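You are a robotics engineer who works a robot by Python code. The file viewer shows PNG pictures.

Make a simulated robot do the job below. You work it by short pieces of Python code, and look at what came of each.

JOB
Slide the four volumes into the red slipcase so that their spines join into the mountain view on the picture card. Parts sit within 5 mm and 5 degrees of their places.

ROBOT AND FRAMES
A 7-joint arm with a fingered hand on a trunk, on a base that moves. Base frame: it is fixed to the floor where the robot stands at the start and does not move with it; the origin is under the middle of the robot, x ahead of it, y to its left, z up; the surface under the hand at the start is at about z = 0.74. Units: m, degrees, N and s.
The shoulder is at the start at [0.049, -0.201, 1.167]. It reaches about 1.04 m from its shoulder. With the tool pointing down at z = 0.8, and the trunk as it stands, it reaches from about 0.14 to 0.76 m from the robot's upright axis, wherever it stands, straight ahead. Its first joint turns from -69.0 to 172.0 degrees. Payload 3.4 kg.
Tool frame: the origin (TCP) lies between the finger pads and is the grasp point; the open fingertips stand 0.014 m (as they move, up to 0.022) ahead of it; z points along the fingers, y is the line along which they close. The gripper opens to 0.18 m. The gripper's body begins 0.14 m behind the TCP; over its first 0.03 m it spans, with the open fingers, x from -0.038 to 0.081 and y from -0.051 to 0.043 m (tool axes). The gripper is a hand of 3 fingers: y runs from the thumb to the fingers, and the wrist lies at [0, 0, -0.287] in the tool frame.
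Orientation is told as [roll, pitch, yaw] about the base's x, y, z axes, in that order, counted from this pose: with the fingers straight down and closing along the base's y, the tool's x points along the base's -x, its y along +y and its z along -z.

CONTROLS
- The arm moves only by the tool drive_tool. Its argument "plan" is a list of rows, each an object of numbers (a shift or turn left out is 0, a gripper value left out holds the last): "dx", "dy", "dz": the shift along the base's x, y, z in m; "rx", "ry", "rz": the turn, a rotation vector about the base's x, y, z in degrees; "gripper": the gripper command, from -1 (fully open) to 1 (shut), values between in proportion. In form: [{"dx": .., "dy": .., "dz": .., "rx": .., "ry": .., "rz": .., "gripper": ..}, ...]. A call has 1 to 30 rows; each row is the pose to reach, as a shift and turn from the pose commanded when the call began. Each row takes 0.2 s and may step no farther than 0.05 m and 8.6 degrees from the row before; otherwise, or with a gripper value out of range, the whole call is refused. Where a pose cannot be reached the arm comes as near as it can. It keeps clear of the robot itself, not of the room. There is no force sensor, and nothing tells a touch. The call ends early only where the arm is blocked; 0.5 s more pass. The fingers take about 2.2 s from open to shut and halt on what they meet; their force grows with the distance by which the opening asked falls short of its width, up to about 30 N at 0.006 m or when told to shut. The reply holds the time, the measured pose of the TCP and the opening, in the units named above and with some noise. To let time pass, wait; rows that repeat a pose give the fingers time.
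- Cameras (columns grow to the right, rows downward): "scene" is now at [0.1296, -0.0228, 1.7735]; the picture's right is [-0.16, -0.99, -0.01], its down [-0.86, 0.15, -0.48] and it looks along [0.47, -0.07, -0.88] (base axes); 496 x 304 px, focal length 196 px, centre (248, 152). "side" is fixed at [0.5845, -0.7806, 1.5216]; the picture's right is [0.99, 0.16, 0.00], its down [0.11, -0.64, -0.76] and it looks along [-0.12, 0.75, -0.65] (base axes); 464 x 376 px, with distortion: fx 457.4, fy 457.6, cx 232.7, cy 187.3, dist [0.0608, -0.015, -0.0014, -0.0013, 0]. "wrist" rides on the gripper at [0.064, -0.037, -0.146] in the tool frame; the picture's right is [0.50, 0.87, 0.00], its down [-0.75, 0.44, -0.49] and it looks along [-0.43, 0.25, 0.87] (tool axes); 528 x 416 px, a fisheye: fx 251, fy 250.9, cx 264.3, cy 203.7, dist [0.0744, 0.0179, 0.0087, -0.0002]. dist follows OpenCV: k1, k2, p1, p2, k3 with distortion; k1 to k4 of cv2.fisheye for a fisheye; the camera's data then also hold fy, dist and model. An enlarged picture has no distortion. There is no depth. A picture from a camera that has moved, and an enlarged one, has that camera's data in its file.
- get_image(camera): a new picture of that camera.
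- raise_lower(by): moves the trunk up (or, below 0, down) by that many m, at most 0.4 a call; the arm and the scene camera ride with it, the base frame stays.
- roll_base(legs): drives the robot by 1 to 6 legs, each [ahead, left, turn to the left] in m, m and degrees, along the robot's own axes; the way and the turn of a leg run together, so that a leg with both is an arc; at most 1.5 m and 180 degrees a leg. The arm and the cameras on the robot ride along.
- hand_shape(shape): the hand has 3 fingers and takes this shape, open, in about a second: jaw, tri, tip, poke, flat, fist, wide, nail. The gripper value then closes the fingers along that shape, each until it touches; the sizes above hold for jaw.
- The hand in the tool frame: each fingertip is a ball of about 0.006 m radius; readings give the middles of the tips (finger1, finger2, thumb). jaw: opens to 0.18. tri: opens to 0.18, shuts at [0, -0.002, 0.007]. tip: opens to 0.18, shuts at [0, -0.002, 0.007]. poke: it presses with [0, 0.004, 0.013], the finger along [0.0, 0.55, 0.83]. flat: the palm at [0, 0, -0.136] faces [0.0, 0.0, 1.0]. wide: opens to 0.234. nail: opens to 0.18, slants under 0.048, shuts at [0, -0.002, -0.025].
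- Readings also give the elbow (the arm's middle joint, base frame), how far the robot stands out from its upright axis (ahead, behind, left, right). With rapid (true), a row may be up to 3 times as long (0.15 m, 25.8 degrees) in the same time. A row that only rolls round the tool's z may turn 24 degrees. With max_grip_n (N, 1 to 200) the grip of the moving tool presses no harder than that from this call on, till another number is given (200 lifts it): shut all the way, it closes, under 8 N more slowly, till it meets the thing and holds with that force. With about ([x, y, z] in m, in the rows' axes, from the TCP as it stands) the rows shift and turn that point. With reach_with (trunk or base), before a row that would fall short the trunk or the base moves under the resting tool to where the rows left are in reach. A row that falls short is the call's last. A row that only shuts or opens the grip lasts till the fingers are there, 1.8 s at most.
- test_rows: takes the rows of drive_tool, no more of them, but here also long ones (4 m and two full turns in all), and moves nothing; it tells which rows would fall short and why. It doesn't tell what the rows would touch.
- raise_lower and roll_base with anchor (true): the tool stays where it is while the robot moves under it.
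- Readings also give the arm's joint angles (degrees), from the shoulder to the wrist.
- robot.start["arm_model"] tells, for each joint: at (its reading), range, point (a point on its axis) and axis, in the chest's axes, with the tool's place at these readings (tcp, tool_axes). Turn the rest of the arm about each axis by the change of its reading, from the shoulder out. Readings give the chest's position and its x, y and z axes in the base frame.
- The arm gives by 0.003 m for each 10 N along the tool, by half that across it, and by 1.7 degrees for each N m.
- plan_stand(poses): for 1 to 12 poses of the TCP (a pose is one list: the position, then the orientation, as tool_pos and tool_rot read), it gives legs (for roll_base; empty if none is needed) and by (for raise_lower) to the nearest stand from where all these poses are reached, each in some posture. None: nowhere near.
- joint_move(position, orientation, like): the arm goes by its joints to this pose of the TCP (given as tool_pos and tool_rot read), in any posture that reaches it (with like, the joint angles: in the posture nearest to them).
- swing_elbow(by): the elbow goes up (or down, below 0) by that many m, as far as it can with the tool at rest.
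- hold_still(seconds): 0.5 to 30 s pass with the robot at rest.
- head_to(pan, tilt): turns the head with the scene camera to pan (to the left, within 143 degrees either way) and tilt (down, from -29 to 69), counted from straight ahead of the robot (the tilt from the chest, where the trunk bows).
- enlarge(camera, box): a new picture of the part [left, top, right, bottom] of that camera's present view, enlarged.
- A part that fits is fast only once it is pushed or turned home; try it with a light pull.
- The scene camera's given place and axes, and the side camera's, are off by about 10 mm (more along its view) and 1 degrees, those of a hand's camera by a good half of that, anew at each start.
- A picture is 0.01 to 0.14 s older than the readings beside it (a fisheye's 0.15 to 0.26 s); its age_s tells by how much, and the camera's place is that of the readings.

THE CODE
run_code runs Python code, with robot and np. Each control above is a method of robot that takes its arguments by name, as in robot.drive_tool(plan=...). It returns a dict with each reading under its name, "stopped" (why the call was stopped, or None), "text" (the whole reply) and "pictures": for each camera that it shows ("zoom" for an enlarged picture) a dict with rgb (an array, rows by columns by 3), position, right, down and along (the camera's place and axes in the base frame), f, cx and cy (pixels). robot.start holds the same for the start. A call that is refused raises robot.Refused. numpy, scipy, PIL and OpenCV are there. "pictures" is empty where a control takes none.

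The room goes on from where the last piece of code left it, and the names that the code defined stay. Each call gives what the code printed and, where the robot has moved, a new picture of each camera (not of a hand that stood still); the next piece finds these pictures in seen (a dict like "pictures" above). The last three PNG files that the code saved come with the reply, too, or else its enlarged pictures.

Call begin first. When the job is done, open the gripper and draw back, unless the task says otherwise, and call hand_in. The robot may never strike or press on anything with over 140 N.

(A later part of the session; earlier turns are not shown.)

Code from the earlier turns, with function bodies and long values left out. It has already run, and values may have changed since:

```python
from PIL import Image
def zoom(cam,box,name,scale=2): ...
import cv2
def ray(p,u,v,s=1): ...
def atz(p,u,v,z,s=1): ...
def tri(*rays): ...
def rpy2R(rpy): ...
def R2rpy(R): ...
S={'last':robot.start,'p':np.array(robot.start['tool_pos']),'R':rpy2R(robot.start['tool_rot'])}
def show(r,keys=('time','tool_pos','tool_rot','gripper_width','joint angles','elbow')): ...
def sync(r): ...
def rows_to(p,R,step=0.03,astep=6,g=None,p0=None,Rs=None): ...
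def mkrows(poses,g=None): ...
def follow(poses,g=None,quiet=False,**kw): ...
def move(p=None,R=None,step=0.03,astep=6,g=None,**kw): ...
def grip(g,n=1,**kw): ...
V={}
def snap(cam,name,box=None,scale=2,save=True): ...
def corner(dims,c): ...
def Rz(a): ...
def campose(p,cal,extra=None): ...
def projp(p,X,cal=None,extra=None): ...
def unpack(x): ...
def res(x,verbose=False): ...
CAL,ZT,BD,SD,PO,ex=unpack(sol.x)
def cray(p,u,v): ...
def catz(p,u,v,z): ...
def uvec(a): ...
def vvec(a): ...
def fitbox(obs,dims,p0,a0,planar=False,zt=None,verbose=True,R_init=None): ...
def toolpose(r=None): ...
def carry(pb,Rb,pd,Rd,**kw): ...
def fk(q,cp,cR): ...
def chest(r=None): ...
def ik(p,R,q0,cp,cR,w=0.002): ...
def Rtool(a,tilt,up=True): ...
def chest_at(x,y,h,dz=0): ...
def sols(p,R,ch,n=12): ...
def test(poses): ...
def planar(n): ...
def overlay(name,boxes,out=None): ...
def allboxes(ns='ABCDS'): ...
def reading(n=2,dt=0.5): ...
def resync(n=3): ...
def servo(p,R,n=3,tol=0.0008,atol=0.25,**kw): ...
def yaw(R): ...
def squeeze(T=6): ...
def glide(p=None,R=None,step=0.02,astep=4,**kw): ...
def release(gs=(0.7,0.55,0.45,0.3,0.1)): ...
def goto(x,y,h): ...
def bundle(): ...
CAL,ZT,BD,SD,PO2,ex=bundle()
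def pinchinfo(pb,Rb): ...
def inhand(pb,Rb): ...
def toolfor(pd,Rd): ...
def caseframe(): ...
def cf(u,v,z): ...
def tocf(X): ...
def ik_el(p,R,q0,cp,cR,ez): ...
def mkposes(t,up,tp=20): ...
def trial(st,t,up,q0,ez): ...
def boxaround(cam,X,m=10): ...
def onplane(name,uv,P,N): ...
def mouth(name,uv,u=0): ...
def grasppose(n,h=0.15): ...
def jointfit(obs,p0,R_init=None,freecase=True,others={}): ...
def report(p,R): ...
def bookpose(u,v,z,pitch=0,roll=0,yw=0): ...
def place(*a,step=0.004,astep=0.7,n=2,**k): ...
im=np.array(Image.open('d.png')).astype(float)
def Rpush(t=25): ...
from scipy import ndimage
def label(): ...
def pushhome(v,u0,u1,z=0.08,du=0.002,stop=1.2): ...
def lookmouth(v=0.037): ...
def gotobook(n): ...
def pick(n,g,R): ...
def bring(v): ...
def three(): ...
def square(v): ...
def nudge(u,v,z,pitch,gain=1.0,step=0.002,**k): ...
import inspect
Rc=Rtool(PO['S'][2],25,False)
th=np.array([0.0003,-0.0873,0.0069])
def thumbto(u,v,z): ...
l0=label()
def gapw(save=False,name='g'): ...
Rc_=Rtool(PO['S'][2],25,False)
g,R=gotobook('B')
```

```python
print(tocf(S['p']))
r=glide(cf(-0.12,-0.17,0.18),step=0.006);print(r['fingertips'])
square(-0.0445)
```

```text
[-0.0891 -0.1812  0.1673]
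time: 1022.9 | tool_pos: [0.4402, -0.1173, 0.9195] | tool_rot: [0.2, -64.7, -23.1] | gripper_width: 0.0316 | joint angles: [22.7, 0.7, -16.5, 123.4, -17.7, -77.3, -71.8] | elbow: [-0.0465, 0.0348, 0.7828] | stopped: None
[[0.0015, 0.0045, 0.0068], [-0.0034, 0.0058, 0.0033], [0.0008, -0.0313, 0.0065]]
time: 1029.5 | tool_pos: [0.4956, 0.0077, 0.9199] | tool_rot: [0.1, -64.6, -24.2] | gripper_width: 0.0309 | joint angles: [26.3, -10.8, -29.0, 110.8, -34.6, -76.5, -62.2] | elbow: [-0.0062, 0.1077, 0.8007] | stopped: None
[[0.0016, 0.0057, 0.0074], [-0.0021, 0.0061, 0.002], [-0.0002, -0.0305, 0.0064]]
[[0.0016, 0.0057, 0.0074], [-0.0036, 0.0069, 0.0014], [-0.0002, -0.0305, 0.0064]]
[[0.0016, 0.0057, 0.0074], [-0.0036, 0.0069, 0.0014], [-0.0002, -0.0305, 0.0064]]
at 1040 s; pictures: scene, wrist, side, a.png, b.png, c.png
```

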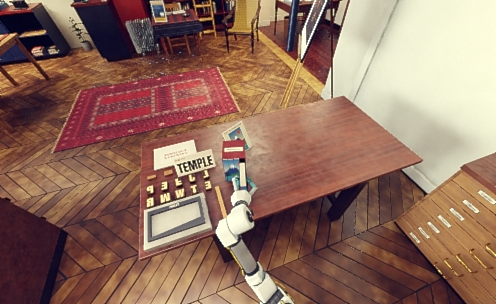

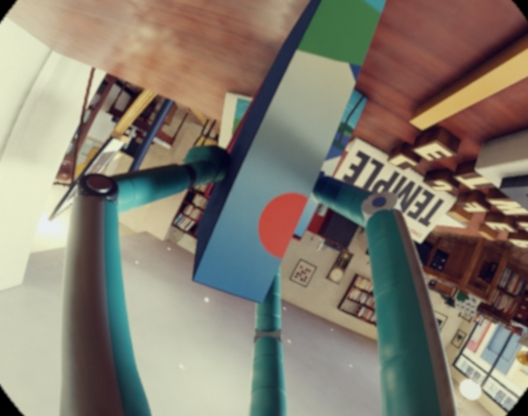

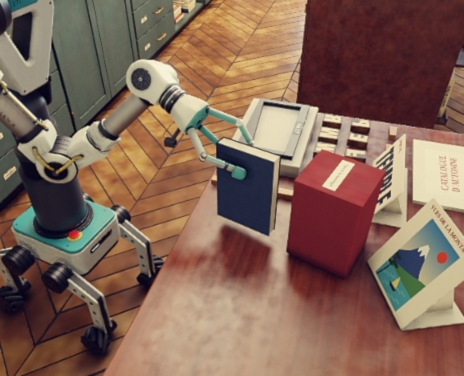

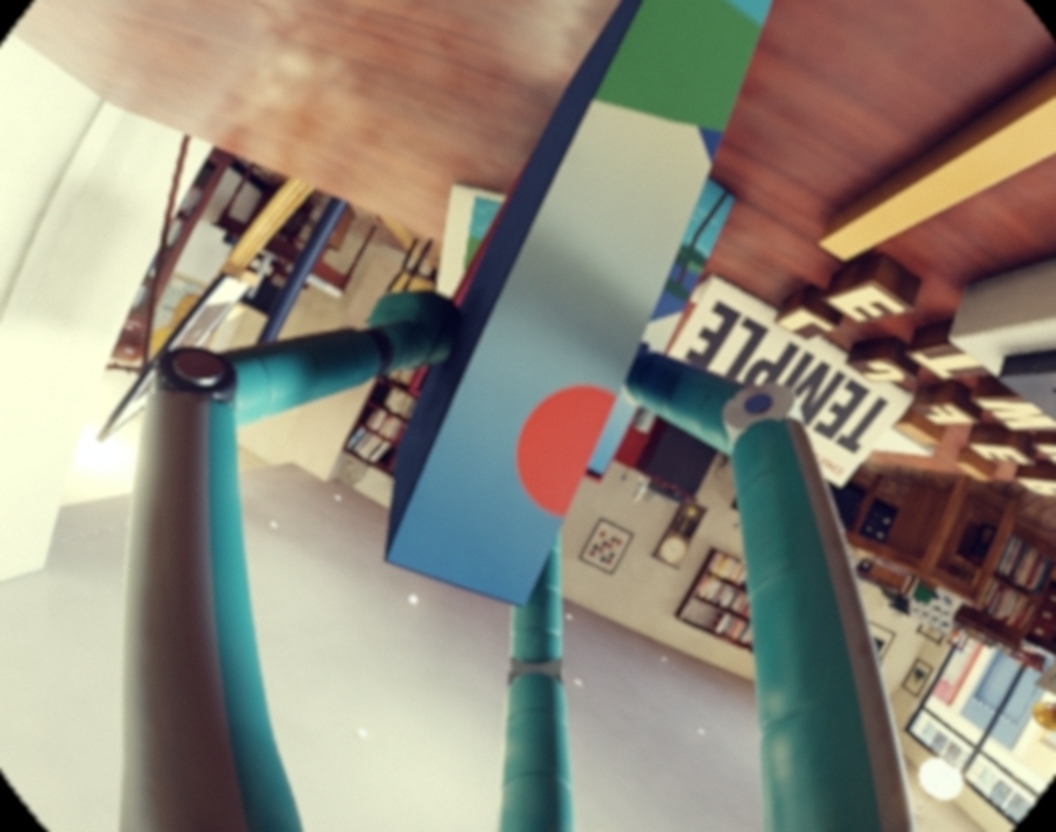

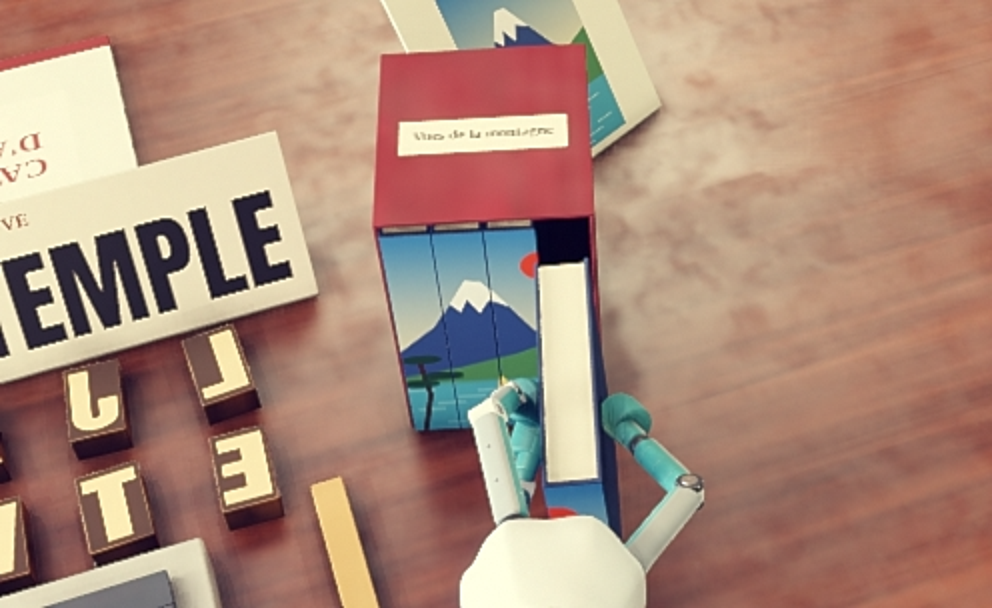

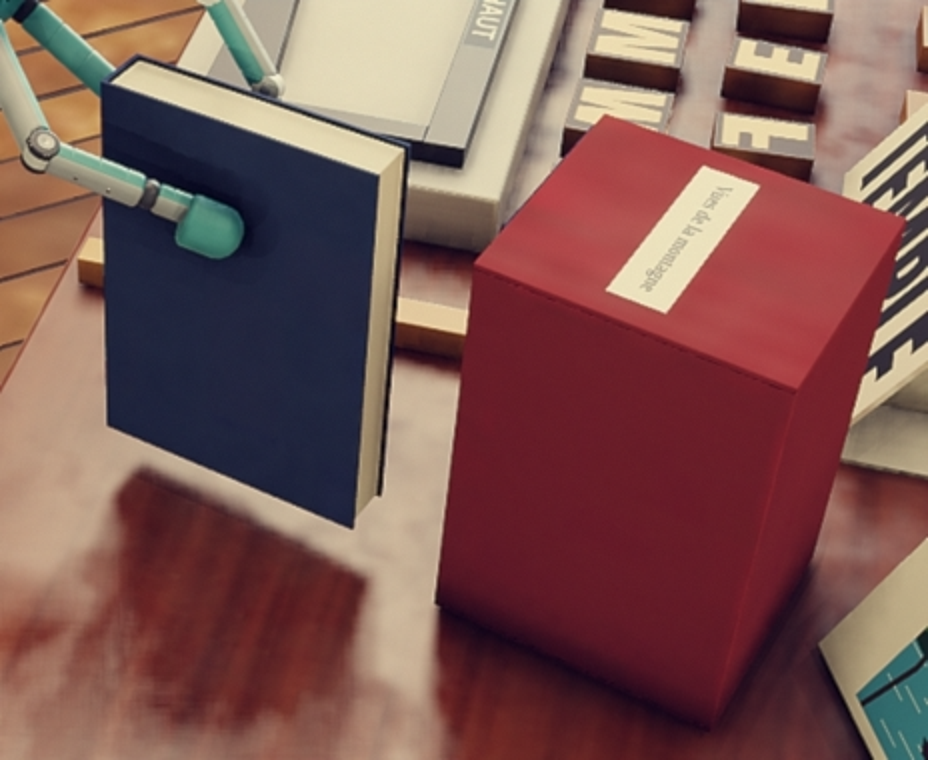

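```python
BD=np.array([0.1391,0.0296,0.1991])
obs={'a':{'X':dict(nrt=(385,560),nlt=(523,606),frt=(393,478))},
'b':{'X':dict(flt=(536,262),frt=(589,258),nlt=(544,485),nrt=(602,481)),'S':dict(flt=(381,55),frt=(585,44),nlt=(373,228),nrt=(595,215))},
'c':{'X':dict(nrt=(101,84),nlt=(138,54),flt=(411,144),frt=(378,176),nrb=(107,425),frb=(353,529),flb=(382,495)),'S':dict(nlt=(605,114),nrt=(474,264),frt=(796,392),flt=(907,217),nrb=(436,603),frb=(709,731))}}
S_prev=PO['S'].copy()
pb,Rb=jointfit(obs,cf(-0.12,-0.045,0.03))
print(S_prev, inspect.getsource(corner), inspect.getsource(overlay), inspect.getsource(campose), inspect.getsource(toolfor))
```

```text
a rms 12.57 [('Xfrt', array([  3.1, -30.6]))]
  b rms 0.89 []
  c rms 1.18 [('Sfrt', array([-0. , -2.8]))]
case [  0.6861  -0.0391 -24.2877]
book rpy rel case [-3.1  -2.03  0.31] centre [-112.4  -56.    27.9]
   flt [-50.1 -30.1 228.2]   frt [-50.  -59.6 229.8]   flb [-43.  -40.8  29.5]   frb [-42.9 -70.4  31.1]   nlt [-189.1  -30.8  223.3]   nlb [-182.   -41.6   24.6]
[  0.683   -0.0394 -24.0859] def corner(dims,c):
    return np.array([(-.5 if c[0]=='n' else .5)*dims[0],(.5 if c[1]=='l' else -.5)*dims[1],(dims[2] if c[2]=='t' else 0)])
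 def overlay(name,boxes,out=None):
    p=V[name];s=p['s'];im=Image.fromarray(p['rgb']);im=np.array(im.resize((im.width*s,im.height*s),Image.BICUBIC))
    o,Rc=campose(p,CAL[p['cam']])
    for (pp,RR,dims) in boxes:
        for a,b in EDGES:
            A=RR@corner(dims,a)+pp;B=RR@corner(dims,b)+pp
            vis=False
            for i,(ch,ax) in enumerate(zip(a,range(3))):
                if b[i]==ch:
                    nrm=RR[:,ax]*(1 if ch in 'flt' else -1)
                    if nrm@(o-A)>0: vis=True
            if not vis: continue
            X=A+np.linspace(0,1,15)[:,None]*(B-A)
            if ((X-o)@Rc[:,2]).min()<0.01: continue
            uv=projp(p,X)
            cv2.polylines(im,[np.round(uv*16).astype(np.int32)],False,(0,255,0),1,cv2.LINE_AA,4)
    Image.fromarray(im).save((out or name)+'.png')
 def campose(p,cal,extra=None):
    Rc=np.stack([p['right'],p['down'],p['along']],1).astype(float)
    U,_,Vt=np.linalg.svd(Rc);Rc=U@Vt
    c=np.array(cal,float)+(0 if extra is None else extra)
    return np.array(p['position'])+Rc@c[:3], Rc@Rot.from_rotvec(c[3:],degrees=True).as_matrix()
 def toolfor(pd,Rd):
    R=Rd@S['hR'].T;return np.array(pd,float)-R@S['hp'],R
at 1040 s; pictures: none, as the robot has not moved
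```

```python
PO['S']=S_prev.copy()
del obs['a']['X']['frt']
pb,Rb=jointfit(obs,cf(-0.12,-0.045,0.03))
inhand(pb,Rb);print(S['hp'])
vB=-0.0445
place(-0.03,vB,0.025,-2)
place(-0.016,vB,0.012,-2)
robot.hold_still(seconds=2);resync()
snap('wrist','a');snap('scene','b',[205,135,265,200]);snap('side','c',[225,130,385,285])
```

```text
a rms 0.1 []
  b rms 0.87 []
  c rms 1.09 [('Sfrt', array([-0.2, -3.1]))]
case [  0.6853  -0.0387 -24.3055]
book rpy rel case [-3.   -1.76  0.52] centre [-113.1  -55.6   27.8]
   flt [-49.9 -29.8 227.9]   frt [-49.7 -59.4 229.4]   flb [-43.7 -40.2  29.1]   frb [-43.5 -69.8  30.7]   nlt [-188.9  -31.1  223.6]   nlb [-182.7  -41.5   24.9]
[ 0.1324 -0.02    0.0737]
time: 1048.4 | tool_pos: [0.5094, 0.0046, 0.9169] | tool_rot: [6.7, -64.4, -30.4] | gripper_width: 0.0315 | joint angles: [27.8, -8.4, -29.5, 109.1, -31.9, -75.6, -57.5] | elbow: [-0.0004, 0.0883, 0.8004] | stopped: None
[[0.0033, 0.0061, 0.0069], [-0.0027, 0.0068, 0.0021], [-0.0002, -0.0305, 0.0064]]
book rpy rel case [-0.15 -1.72  0.19] centre [-99.4 -45.3  24. ]
   flt [-36.  -29.7 225.1]   frt [-35.9 -59.3 225.1]   flb [-30.  -30.2  26. ]   frb [-29.9 -59.8  26.1]   nlt [-175.   -30.2  220.9]   nlb [-169.   -30.7   21.9]
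time: 1056.9 | tool_pos: [0.5218, 0.0003, 0.9026] | tool_rot: [6.6, -64.5, -30.6] | gripper_width: 0.0315 | joint angles: [28.2, -8.0, -28.9, 105.9, -31.9, -73.0, -55.9] | elbow: [0.0011, 0.0881, 0.802] | stopped: None
[[0.0025, 0.006, 0.0069], [-0.0027, 0.0068, 0.0021], [-0.0002, -0.0305, 0.0064]]
book rpy rel case [-0.2  -1.82 -0.1 ] centre [-86.2 -44.2   9.8]
   flt [-22.9 -28.8 210.9]   frt [-23.  -58.4 211. ]   flb [-16.6 -29.5  11.9]   frb [-16.7 -59.1  12. ]   nlt [-162.   -28.6  206.5]   nlb [-155.7  -29.3    7.5]
at 1060 s; pictures: scene, wrist, side, a.png, b.png, c.png
```

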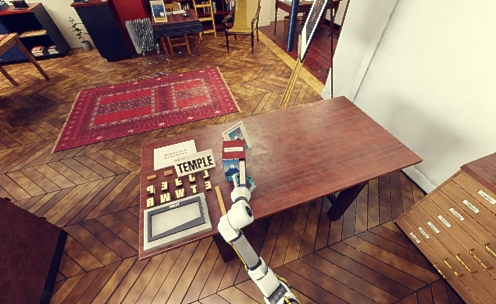

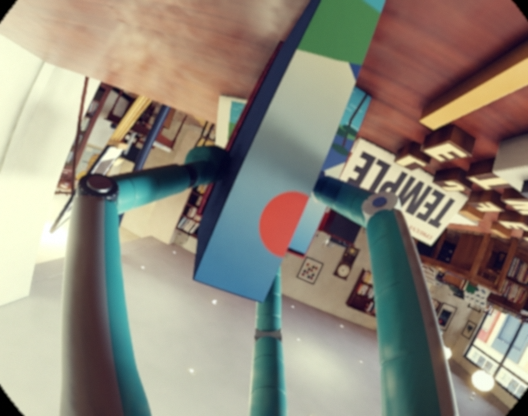

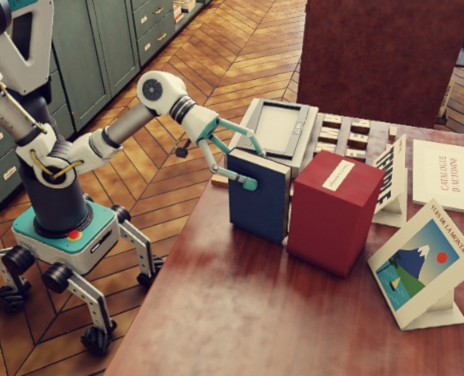

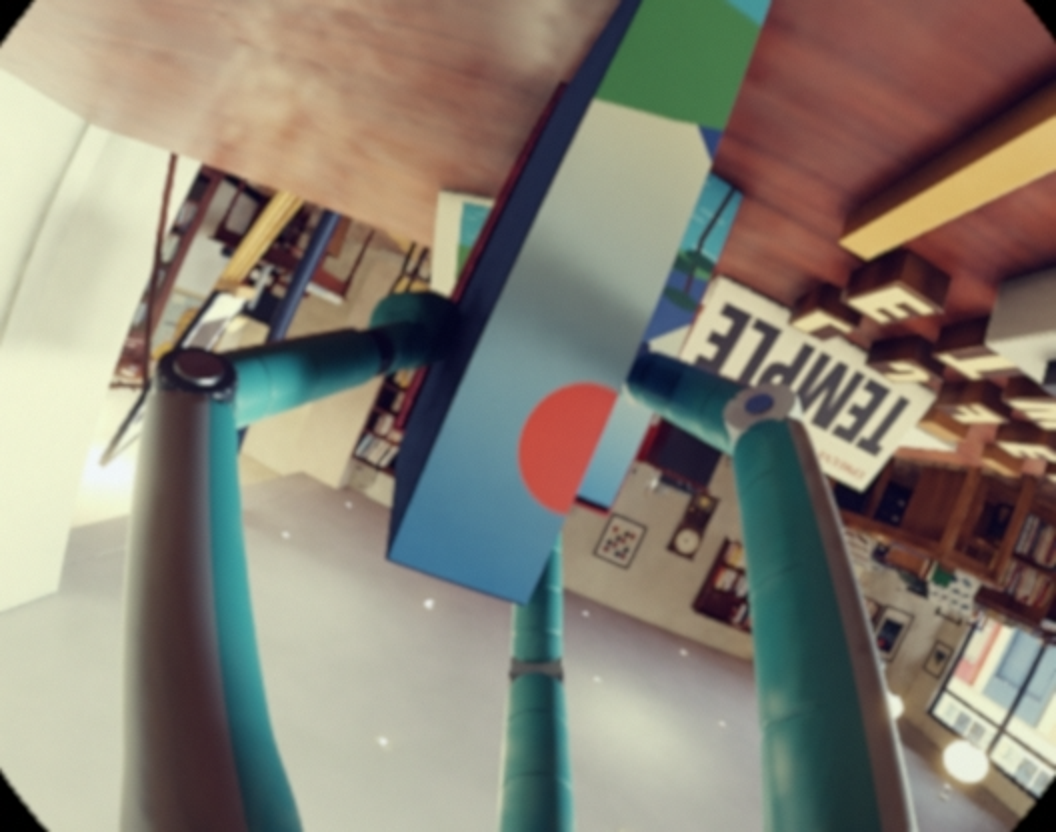

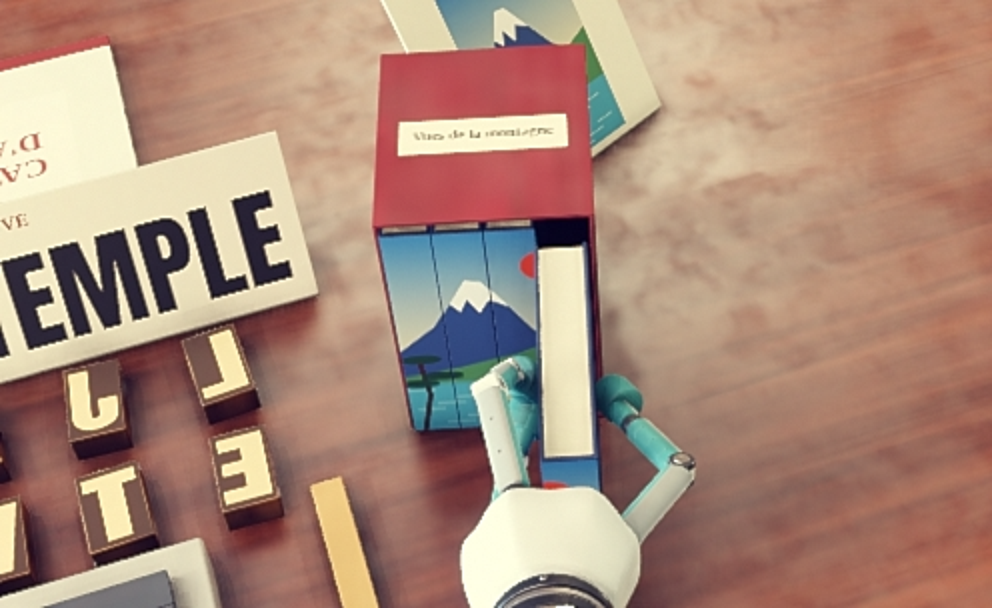

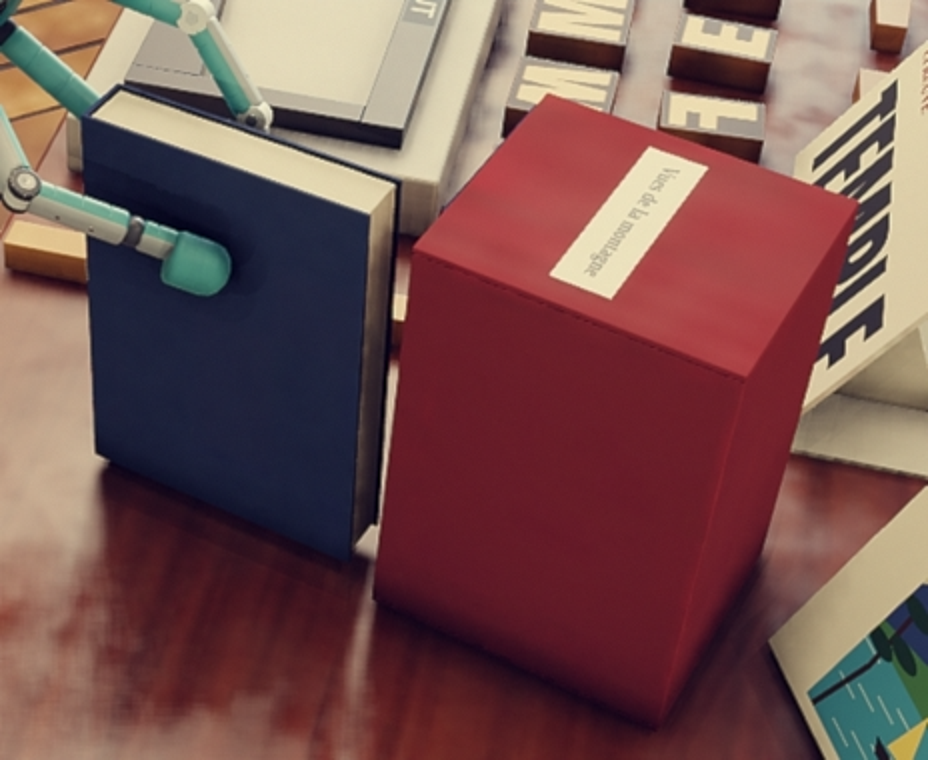

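```python
nudge(-0.010,vB,0.008,-1.5)
def edges():
    snap('wrist','a',[235,20,315,120])
    snap('scene','b',[231,152,247,184]);snap('side','c',[270,155,310,265])
edges()
```

```text
[[0.0018, 0.0062, 0.0055], [-0.0027, 0.0068, 0.0021], [-0.0002, -0.0305, 0.0064]]
book rpy rel case [ 0.14 -1.46 -0.18] centre [-79.  -43.9   5.2]
   flt [-14.5 -29.8 206. ]   frt [-14.6 -59.4 205.9]   flb [ -9.4 -29.4   7. ]   frb [ -9.5 -59.    6.9]   nlt [-153.5  -29.4  202.5]   nlb [-148.5  -28.9    3.4]
at 1067 s; pictures: scene, wrist, side, a.png, b.png, c.png
```

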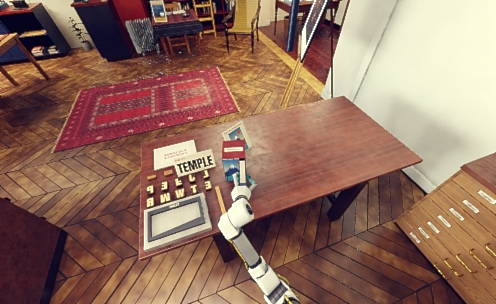

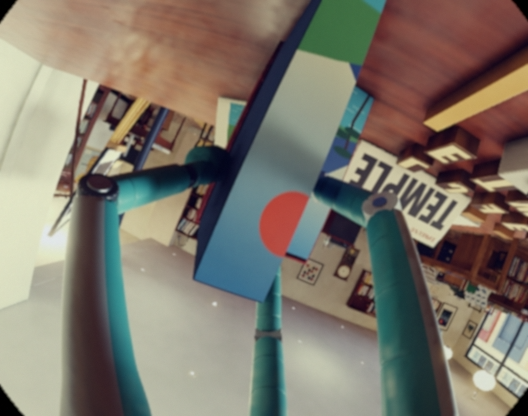

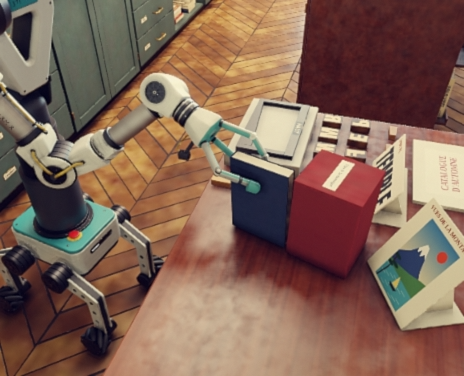

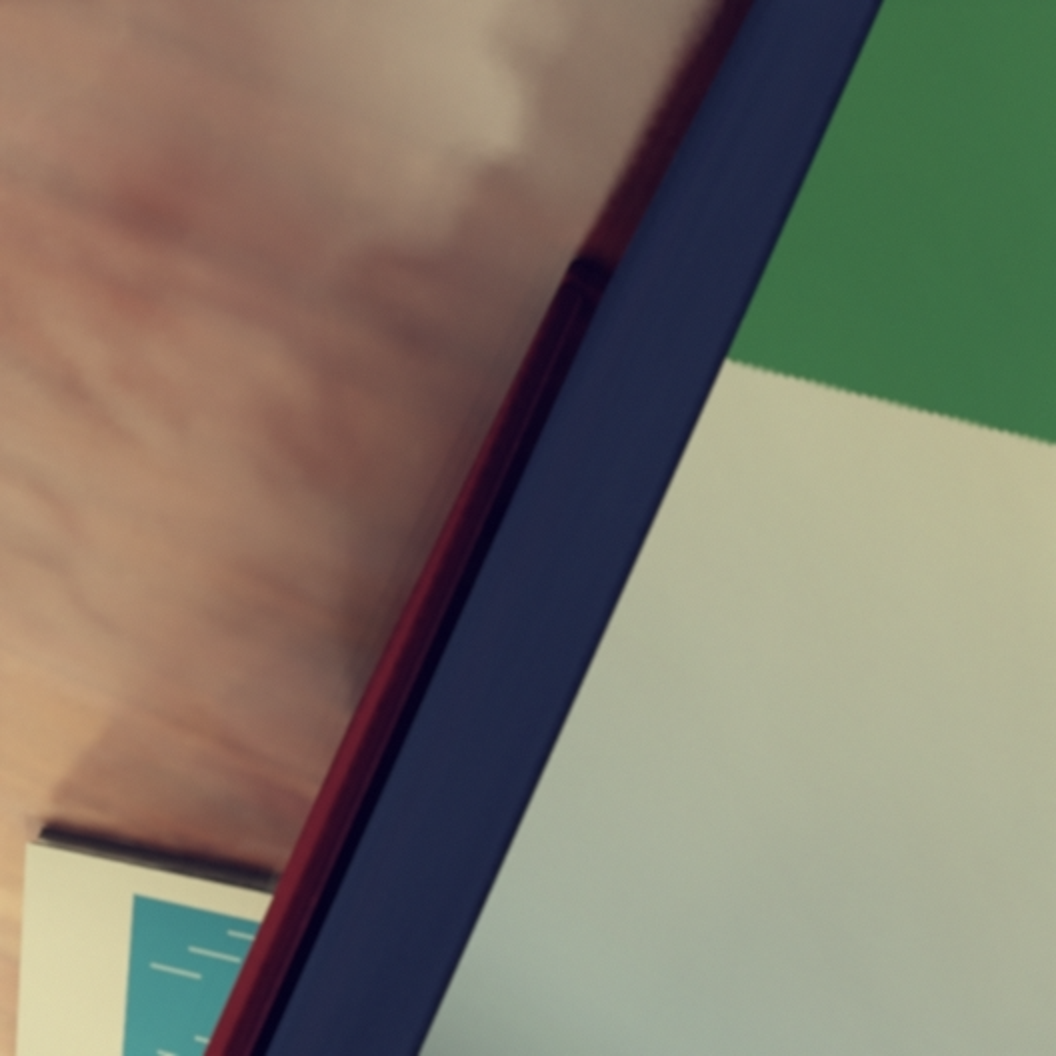

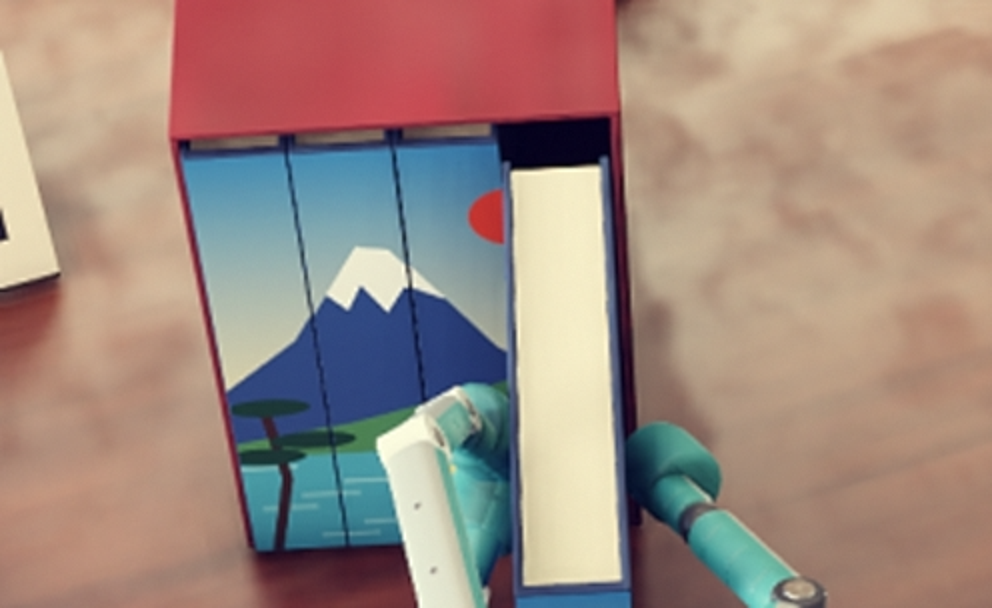

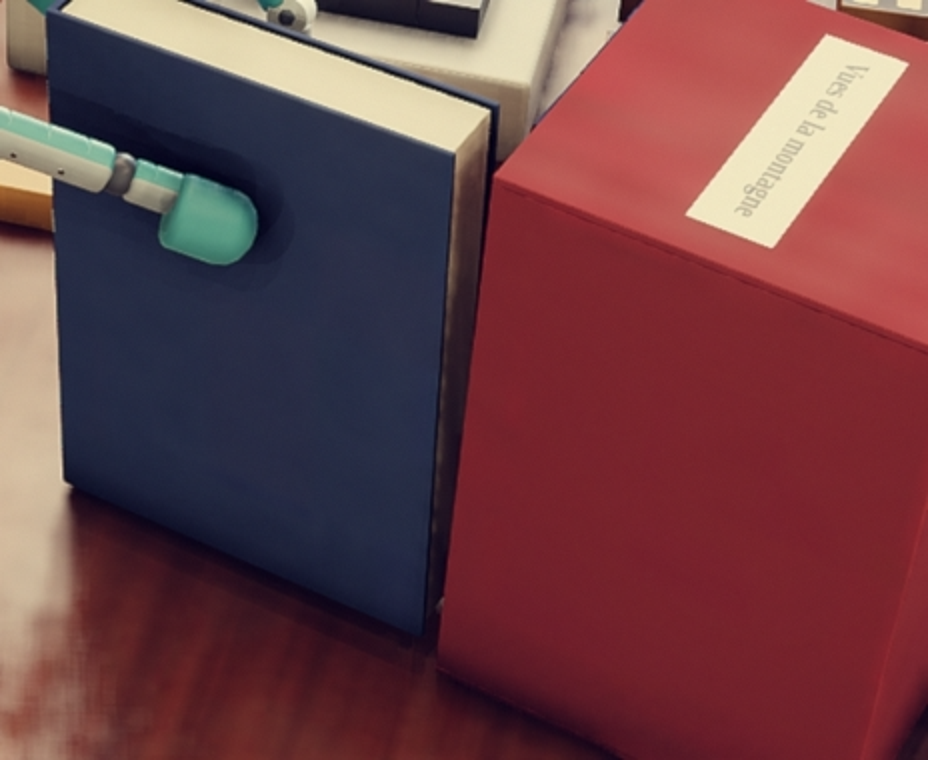

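```python
import matplotlib
matplotlib.use('Agg')
import matplotlib.pyplot as plt
def profile(name,u,zs,vs=np.arange(-0.068,-0.052,0.00005)):
    p=V[name];im=p['rgb'].astype(float);pr=[]
    for z in zs:
        uv=projp(dict(p,s=1),np.array([cf(u,v,z) for v in vs]))
        pr.append([ndimage.map_coordinates(im[...,k],[uv[:,1],uv[:,0]],order=1) for k in range(3)])
    return vs*1000,np.mean(pr,0)
fig,ax=plt.subplots(3,1,figsize=(10,10))
for a_,z0 in zip(ax,(0.012,0.04,0.065)):
    vs,pr=profile('a',0,np.linspace(z0,z0+0.008,10))
    for k,c in enumerate('rgb'): a_.plot(vs,pr[k],c)
    a_.grid();a_.set_xticks(np.arange(-68,-52))
plt.savefig('p.png')
print('cam',tocf(campose(V['a'],CAL['wrist'])[0]))
for uv,z in [((498,124),0.202),((609,118),0.2073),((620,112),0.2073),((170,139),0.2073),((502,162),0.206),((607,157),0.206),((516,594),0.2025),((630,589),0.2025)]:
    print(uv,(tocf(catz(V['b'],*uv,ZT+z))*1000).round(1))
im=V['a']['rgb'].astype(float);Image.fromarray(np.clip((im/110)**0.7*255,0,255).astype(np.uint8)).resize((1056,1056),Image.BICUBIC).save('a2.png')
```

```text
Traceback (most recent call last):
  File "code107", line 1, in <module>
    import matplotlib
ModuleNotFoundError: No module named 'matplotlib'
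at 1067 s; pictures: none, as the robot has not moved
```

```python
def strip(name,out,u=0,z0=-0.005,z1=0.075):
    p=V[name];im=p['rgb'].astype(float)
    vs=np.arange(-0.070,-0.050,0.00002);zs=np.linspace(z1,z0,500)
    VV,ZZ=np.meshgrid(vs,zs);F,U,W,a=caseframe()
    X=F+u*U+VV.reshape(-1,1)*W+ZZ.reshape(-1,1)*np.array([0,0,1.])
    uv=projp(dict(p,s=1),X)
    o=np.stack([ndimage.map_coordinates(im[...,k],[uv[:,1],uv[:,0]],order=1) for k in range(3)],1).reshape(len(zs),len(vs),3)
    o=np.ascontiguousarray(np.clip((o/120)**0.6*255,0,255).astype(np.uint8))
    for k in range(20):
        cv2.line(o,(k*50,480),(k*50,499),(0,255,0),1);cv2.line(o,(k*50,0),(k*50,15),(0,255,0),1);cv2.putText(o,str(-70+k),(k*50+2,475),0,0.4,(0,255,0))
    Image.fromarray(o).save(out+'.png')
strip('a','p')
print('cam',tocf(campose(V['a'],CAL['wrist'])[0]))
for uv,z in [((498,124),0.202),((609,118),0.2073),((620,112),0.2073),((170,139),0.2073),((502,162),0.206),((607,157),0.206),((516,594),0.2025),((630,589),0.2025)]:
    print(uv,(tocf(catz(V['b'],*uv,ZT+z))*1000).round(1))
```

```text
cam [-0.2456 -0.0695  0.1641]
(498, 124) [  2.6 -28.4 202. ]
(609, 118) [ -1.8 -60.  207.3]
(620, 112) [  0.2 -63.2 207.3]
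(170, 139) [ -1.1  63.8 207.3]
(502, 162) [-14.8 -29.5 206. ]
(607, 157) [-15.  -58.9 206. ]
(516, 594) [-154.9  -30.3  202.5]
(630, 589) [-155.3  -59.4  202.5]
at 1067 s; pictures: p.png
```

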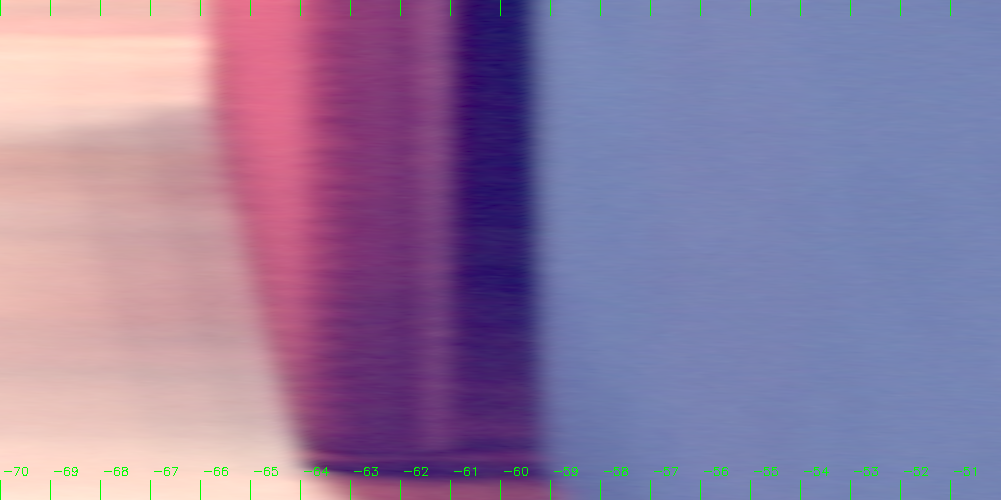

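```python
vB=-0.0443
U_=uvec(PO['S'][2]);W_=vvec(PO['S'][2])
l0=label()
def st():
    mp,mR=reading(4);pb,Rb=mp+mR@S['hp'],mR@S['hR'];print(S['last']['fingertips'],'label',(label()-l0).round(2));report(pb,Rb)
for du in (0.003,0.003,0.003,0.003):
    move(S['p']+du*U_,step=0.001,quiet=True);st()
    if np.abs(label()-l0).max()>0.3: break
edges();strip('a','a')
```

```text
[[0.0018, 0.0062, 0.0055], [-0.0027, 0.0068, 0.0021], [-0.0002, -0.0305, 0.0064]] label [-0.    0.01]
book rpy rel case [ 0.14 -1.46 -0.18] centre [-74.9 -44.    7. ]
   flt [-10.4 -29.9 207.8]   frt [-10.5 -59.5 207.7]   flb [ -5.3 -29.4   8.8]   frb [ -5.4 -59.    8.7]   nlt [-149.5  -29.5  204.3]   nlb [-144.4  -29.     5.2]
[[0.0018, 0.0062, 0.0055], [-0.0027, 0.0068, 0.0021], [-0.0002, -0.0305, 0.0064]] label [-0.02  0.13]
book rpy rel case [ 0.14 -1.46 -0.18] centre [-71.7 -43.2   5.7]
   flt [ -7.1 -29.1 206.6]   frt [ -7.2 -58.7 206.5]   flb [ -2.1 -28.6   7.5]   frb [ -2.2 -58.2   7.5]   nlt [-146.2  -28.6  203. ]   nlb [-141.1  -28.2    4. ]
[[0.0014, 0.0059, 0.0071], [-0.0027, 0.0068, 0.0021], [-0.0002, -0.0305, 0.0064]] label [-0.02  0.28]
book rpy rel case [ 0.14 -1.46 -0.18] centre [-69.8 -43.9   5.5]
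   flt [ -5.2 -29.8 206.4]   frt [ -5.3 -59.4 206.3]   flb [ -0.2 -29.4   7.3]   frb [ -0.3 -59.    7.3]   nlt [-144.3  -29.4  202.8]   nlb [-139.2  -28.9    3.8]
[[0.0014, 0.0059, 0.0071], [-0.0027, 0.0068, 0.0021], [-0.0002, -0.0305, 0.0064]] label [-0.    0.37]
book rpy rel case [ 0.1  -1.45 -0.27] centre [-66.5 -43.1   6.6]
   flt [ -1.9 -28.9 207.4]   frt [ -2.1 -58.5 207.3]   flb [  3.1 -28.6   8.3]   frb [  3.  -58.2   8.3]   nlt [-141.   -28.3  203.9]   nlb [-136.   -28.     4.8]
at 1081 s; pictures: scene, wrist, side, b.png, c.png, a.png
```

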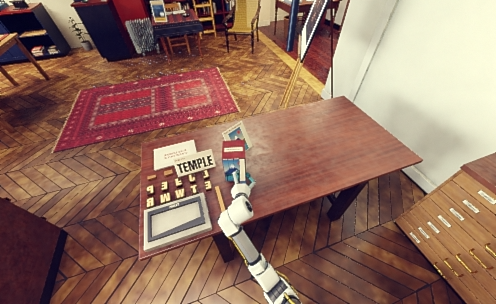

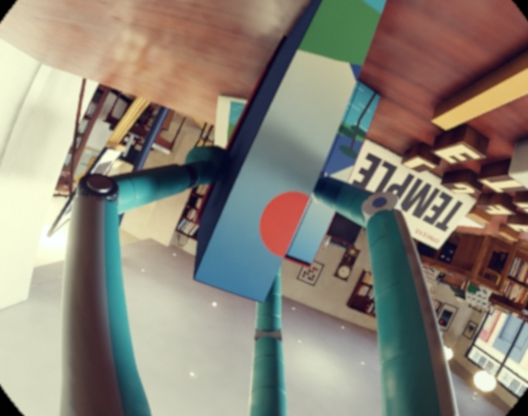

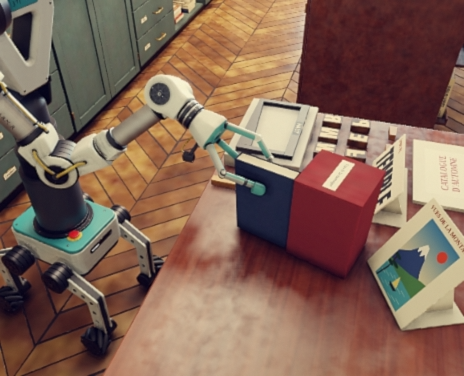

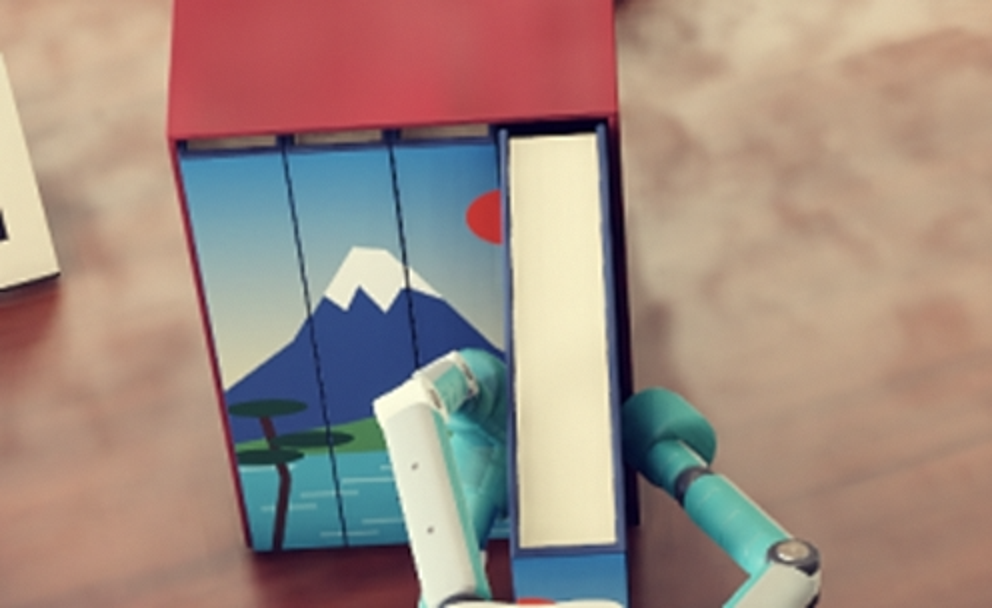

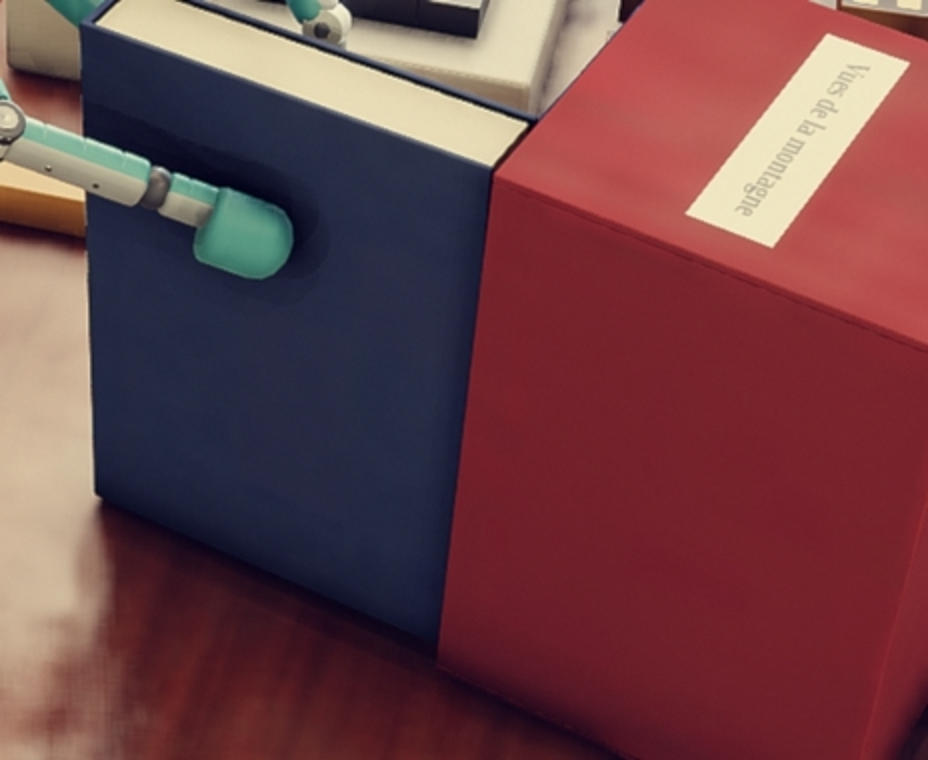

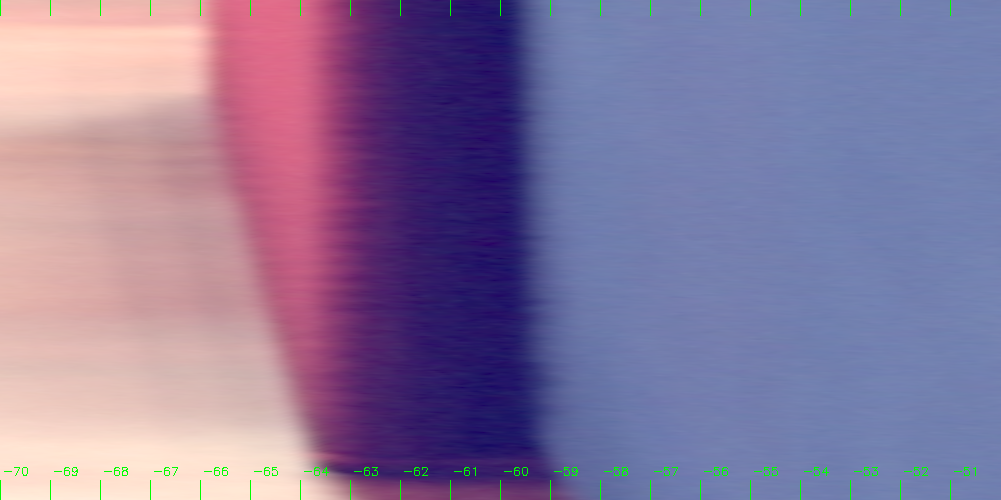

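```python
vB=-0.0446
nudge(0.0015,vB,0.0036,-1.1,step=0.001);print((label()-l0).round(2))
edges();strip('a','a')
```

```text
[[0.0021, 0.0057, 0.0062], [-0.0046, 0.0072, 0.0022], [-0.0002, -0.0305, 0.0064]]
book rpy rel case [-0.07 -1.23  0.38] centre [-67.3 -45.7   2.3]
   flt [ -2.1 -30.2 202.8]   frt [ -1.9 -59.8 202.9]   flb [  2.1 -30.4   3.8]   frb [  2.3 -60.    3.8]   nlt [-141.2  -31.1  199.8]   nlb [-136.9  -31.3    0.8]
[-0.05  0.47]
at 1087 s; pictures: scene, wrist, side, b.png, c.png, a.png
```

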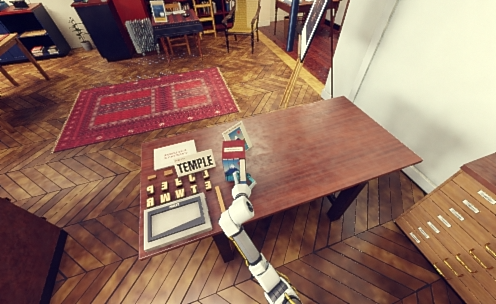

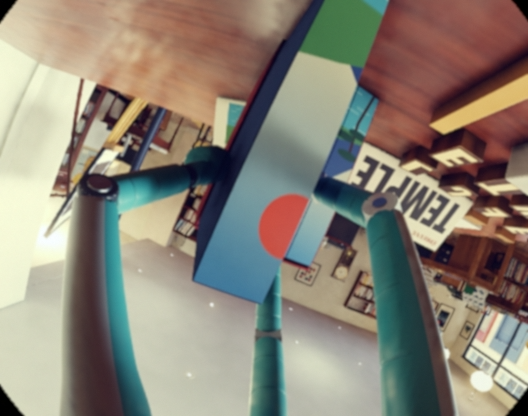

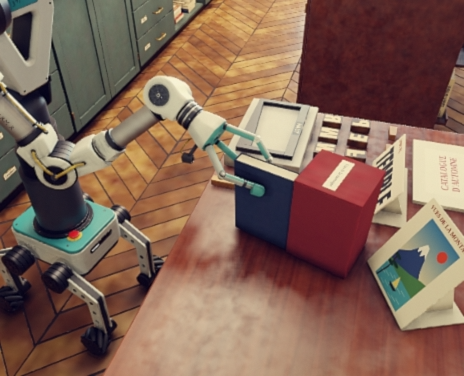

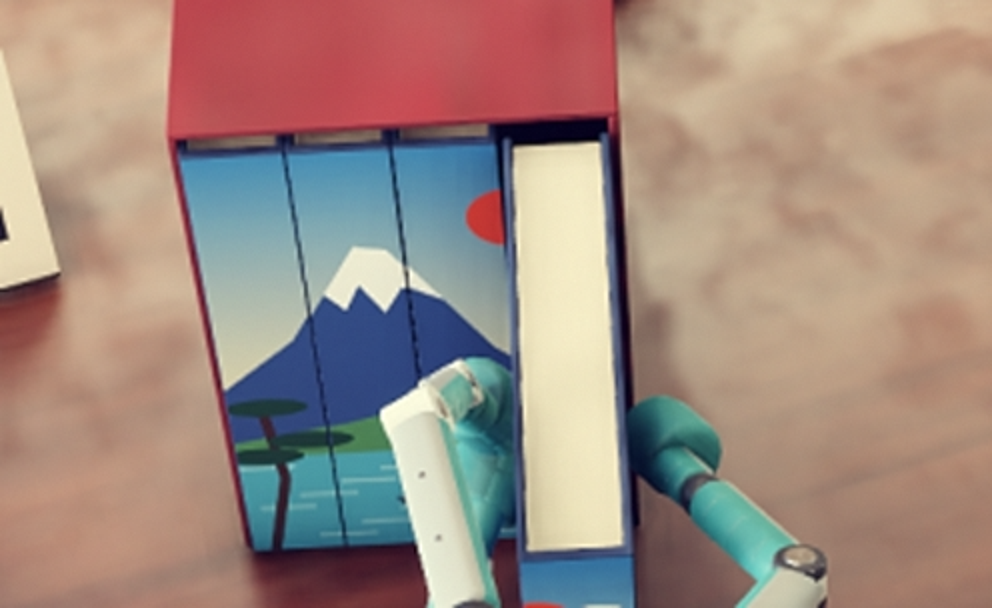

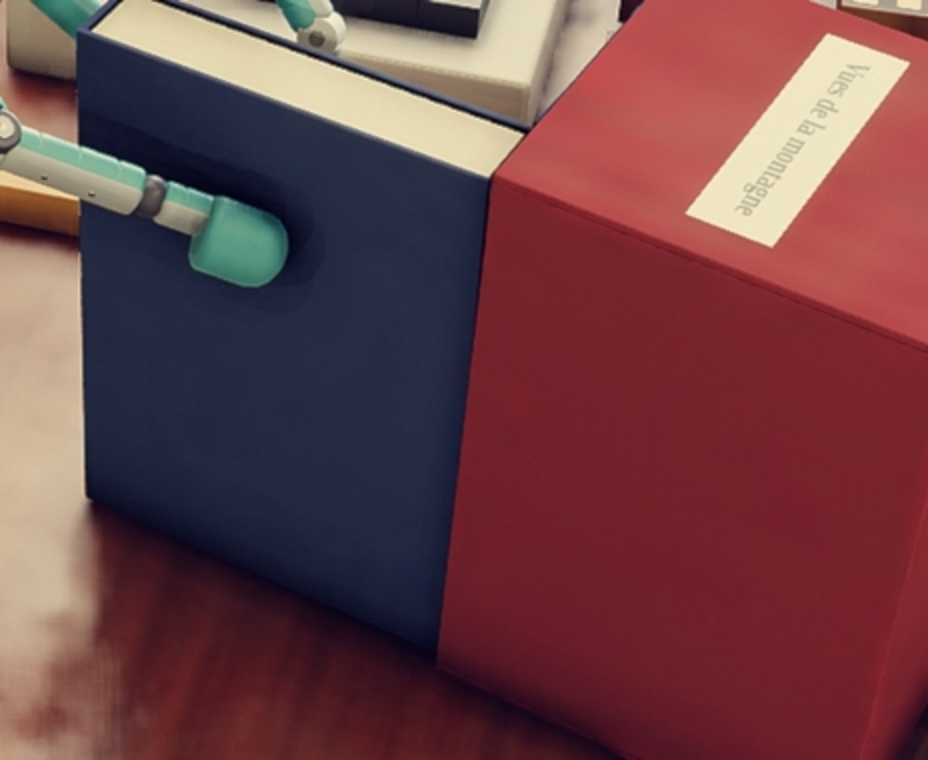

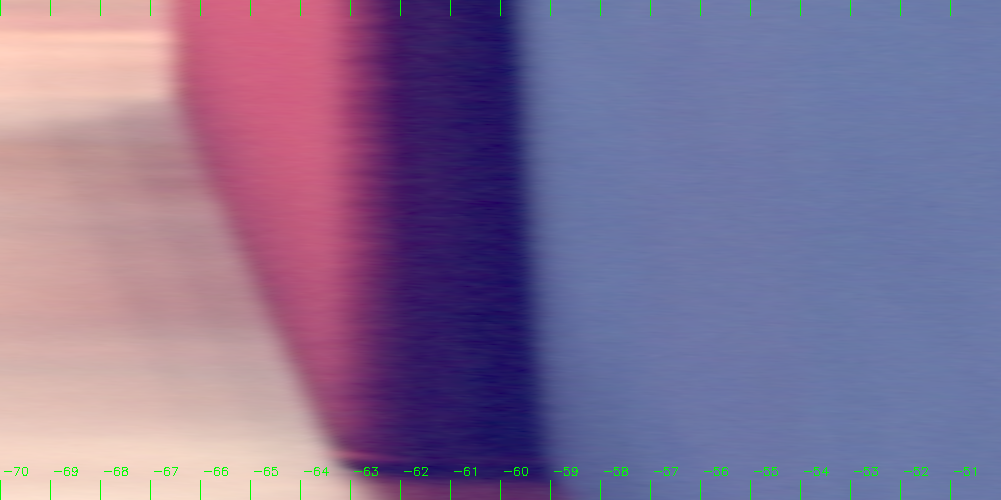

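```python
l0=label()
move(S['p']+0.001*W_,step=0.001,quiet=True);st()
for du in (0.002,0.002,0.002,0.002):
    move(S['p']+du*U_,step=0.001,quiet=True);st()
    if np.abs(label()-l0).max()>0.4: break
edges()
```

```text
[[0.0021, 0.0057, 0.0062], [-0.0034, 0.0073, 0.0017], [-0.0002, -0.0305, 0.0064]] label [ 0.01 -0.01]
book rpy rel case [-0.13 -1.22  0.25] centre [-68.3 -44.8   2.1]
   flt [ -3.1 -29.3 202.6]   frt [ -3.  -58.9 202.6]   flb [  1.1 -29.7   3.5]   frb [  1.3 -59.3   3.6]   nlt [-142.2  -29.9  199.6]   nlb [-137.9  -30.3    0.6]
[[0.0021, 0.0057, 0.0062], [-0.0034, 0.0073, 0.0017], [-0.0002, -0.0305, 0.0064]] label [0.07 0.01]
book rpy rel case [-0.19 -1.32  0.21] centre [-65.2 -45.1   2.5]
   flt [ -0.3 -29.4 203.1]   frt [ -0.2 -59.  203.2]   flb [  4.3 -30.1   4.1]   frb [  4.4 -59.7   4.2]   nlt [-139.4  -29.9  199.9]   nlb [-134.8  -30.6    0.9]
[[0.0021, 0.0057, 0.0062], [-0.0034, 0.0073, 0.0017], [-0.0002, -0.0305, 0.0064]] label [ 0.07 -0.01]
book rpy rel case [-0.17 -1.32  0.26] centre [-63.9 -44.3   3.3]
   flt [  1.  -28.6 203.9]   frt [  1.1 -58.2 204. ]   flb [  5.6 -29.2   4.9]   frb [  5.7 -58.8   4.9]   nlt [-138.1  -29.2  200.7]   nlb [-133.5  -29.8    1.7]
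[[0.0021, 0.0057, 0.0062], [-0.0034, 0.0073, 0.0017], [-0.0002, -0.0305, 0.0064]] label [ 0.09 -0.02]
book rpy rel case [-0.17 -1.22  0.16] centre [-62.6 -45.1   2.8]
   flt [  2.7 -29.5 203.3]   frt [  2.7 -59.1 203.4]   flb [  6.9 -30.1   4.2]   frb [  7.  -59.7   4.3]   nlt [-136.4  -29.9  200.3]   nlb [-132.2  -30.4    1.3]
[[0.0021, 0.0057, 0.0062], [-0.0047, 0.0067, 0.0021], [-0.0002, -0.0305, 0.0064]] label [ 0.12 -0.05]
book rpy rel case [-0.18 -1.22  0.11] centre [-61.1 -45.1   2.2]
   flt [  4.2 -29.5 202.7]   frt [  4.3 -59.1 202.8]   flb [  8.4 -30.2   3.7]   frb [  8.5 -59.8   3.8]   nlt [-134.9  -29.8  199.8]   nlb [-130.6  -30.4    0.7]
at 1102 s; pictures: scene, wrist, side, a.png, b.png, c.png
```

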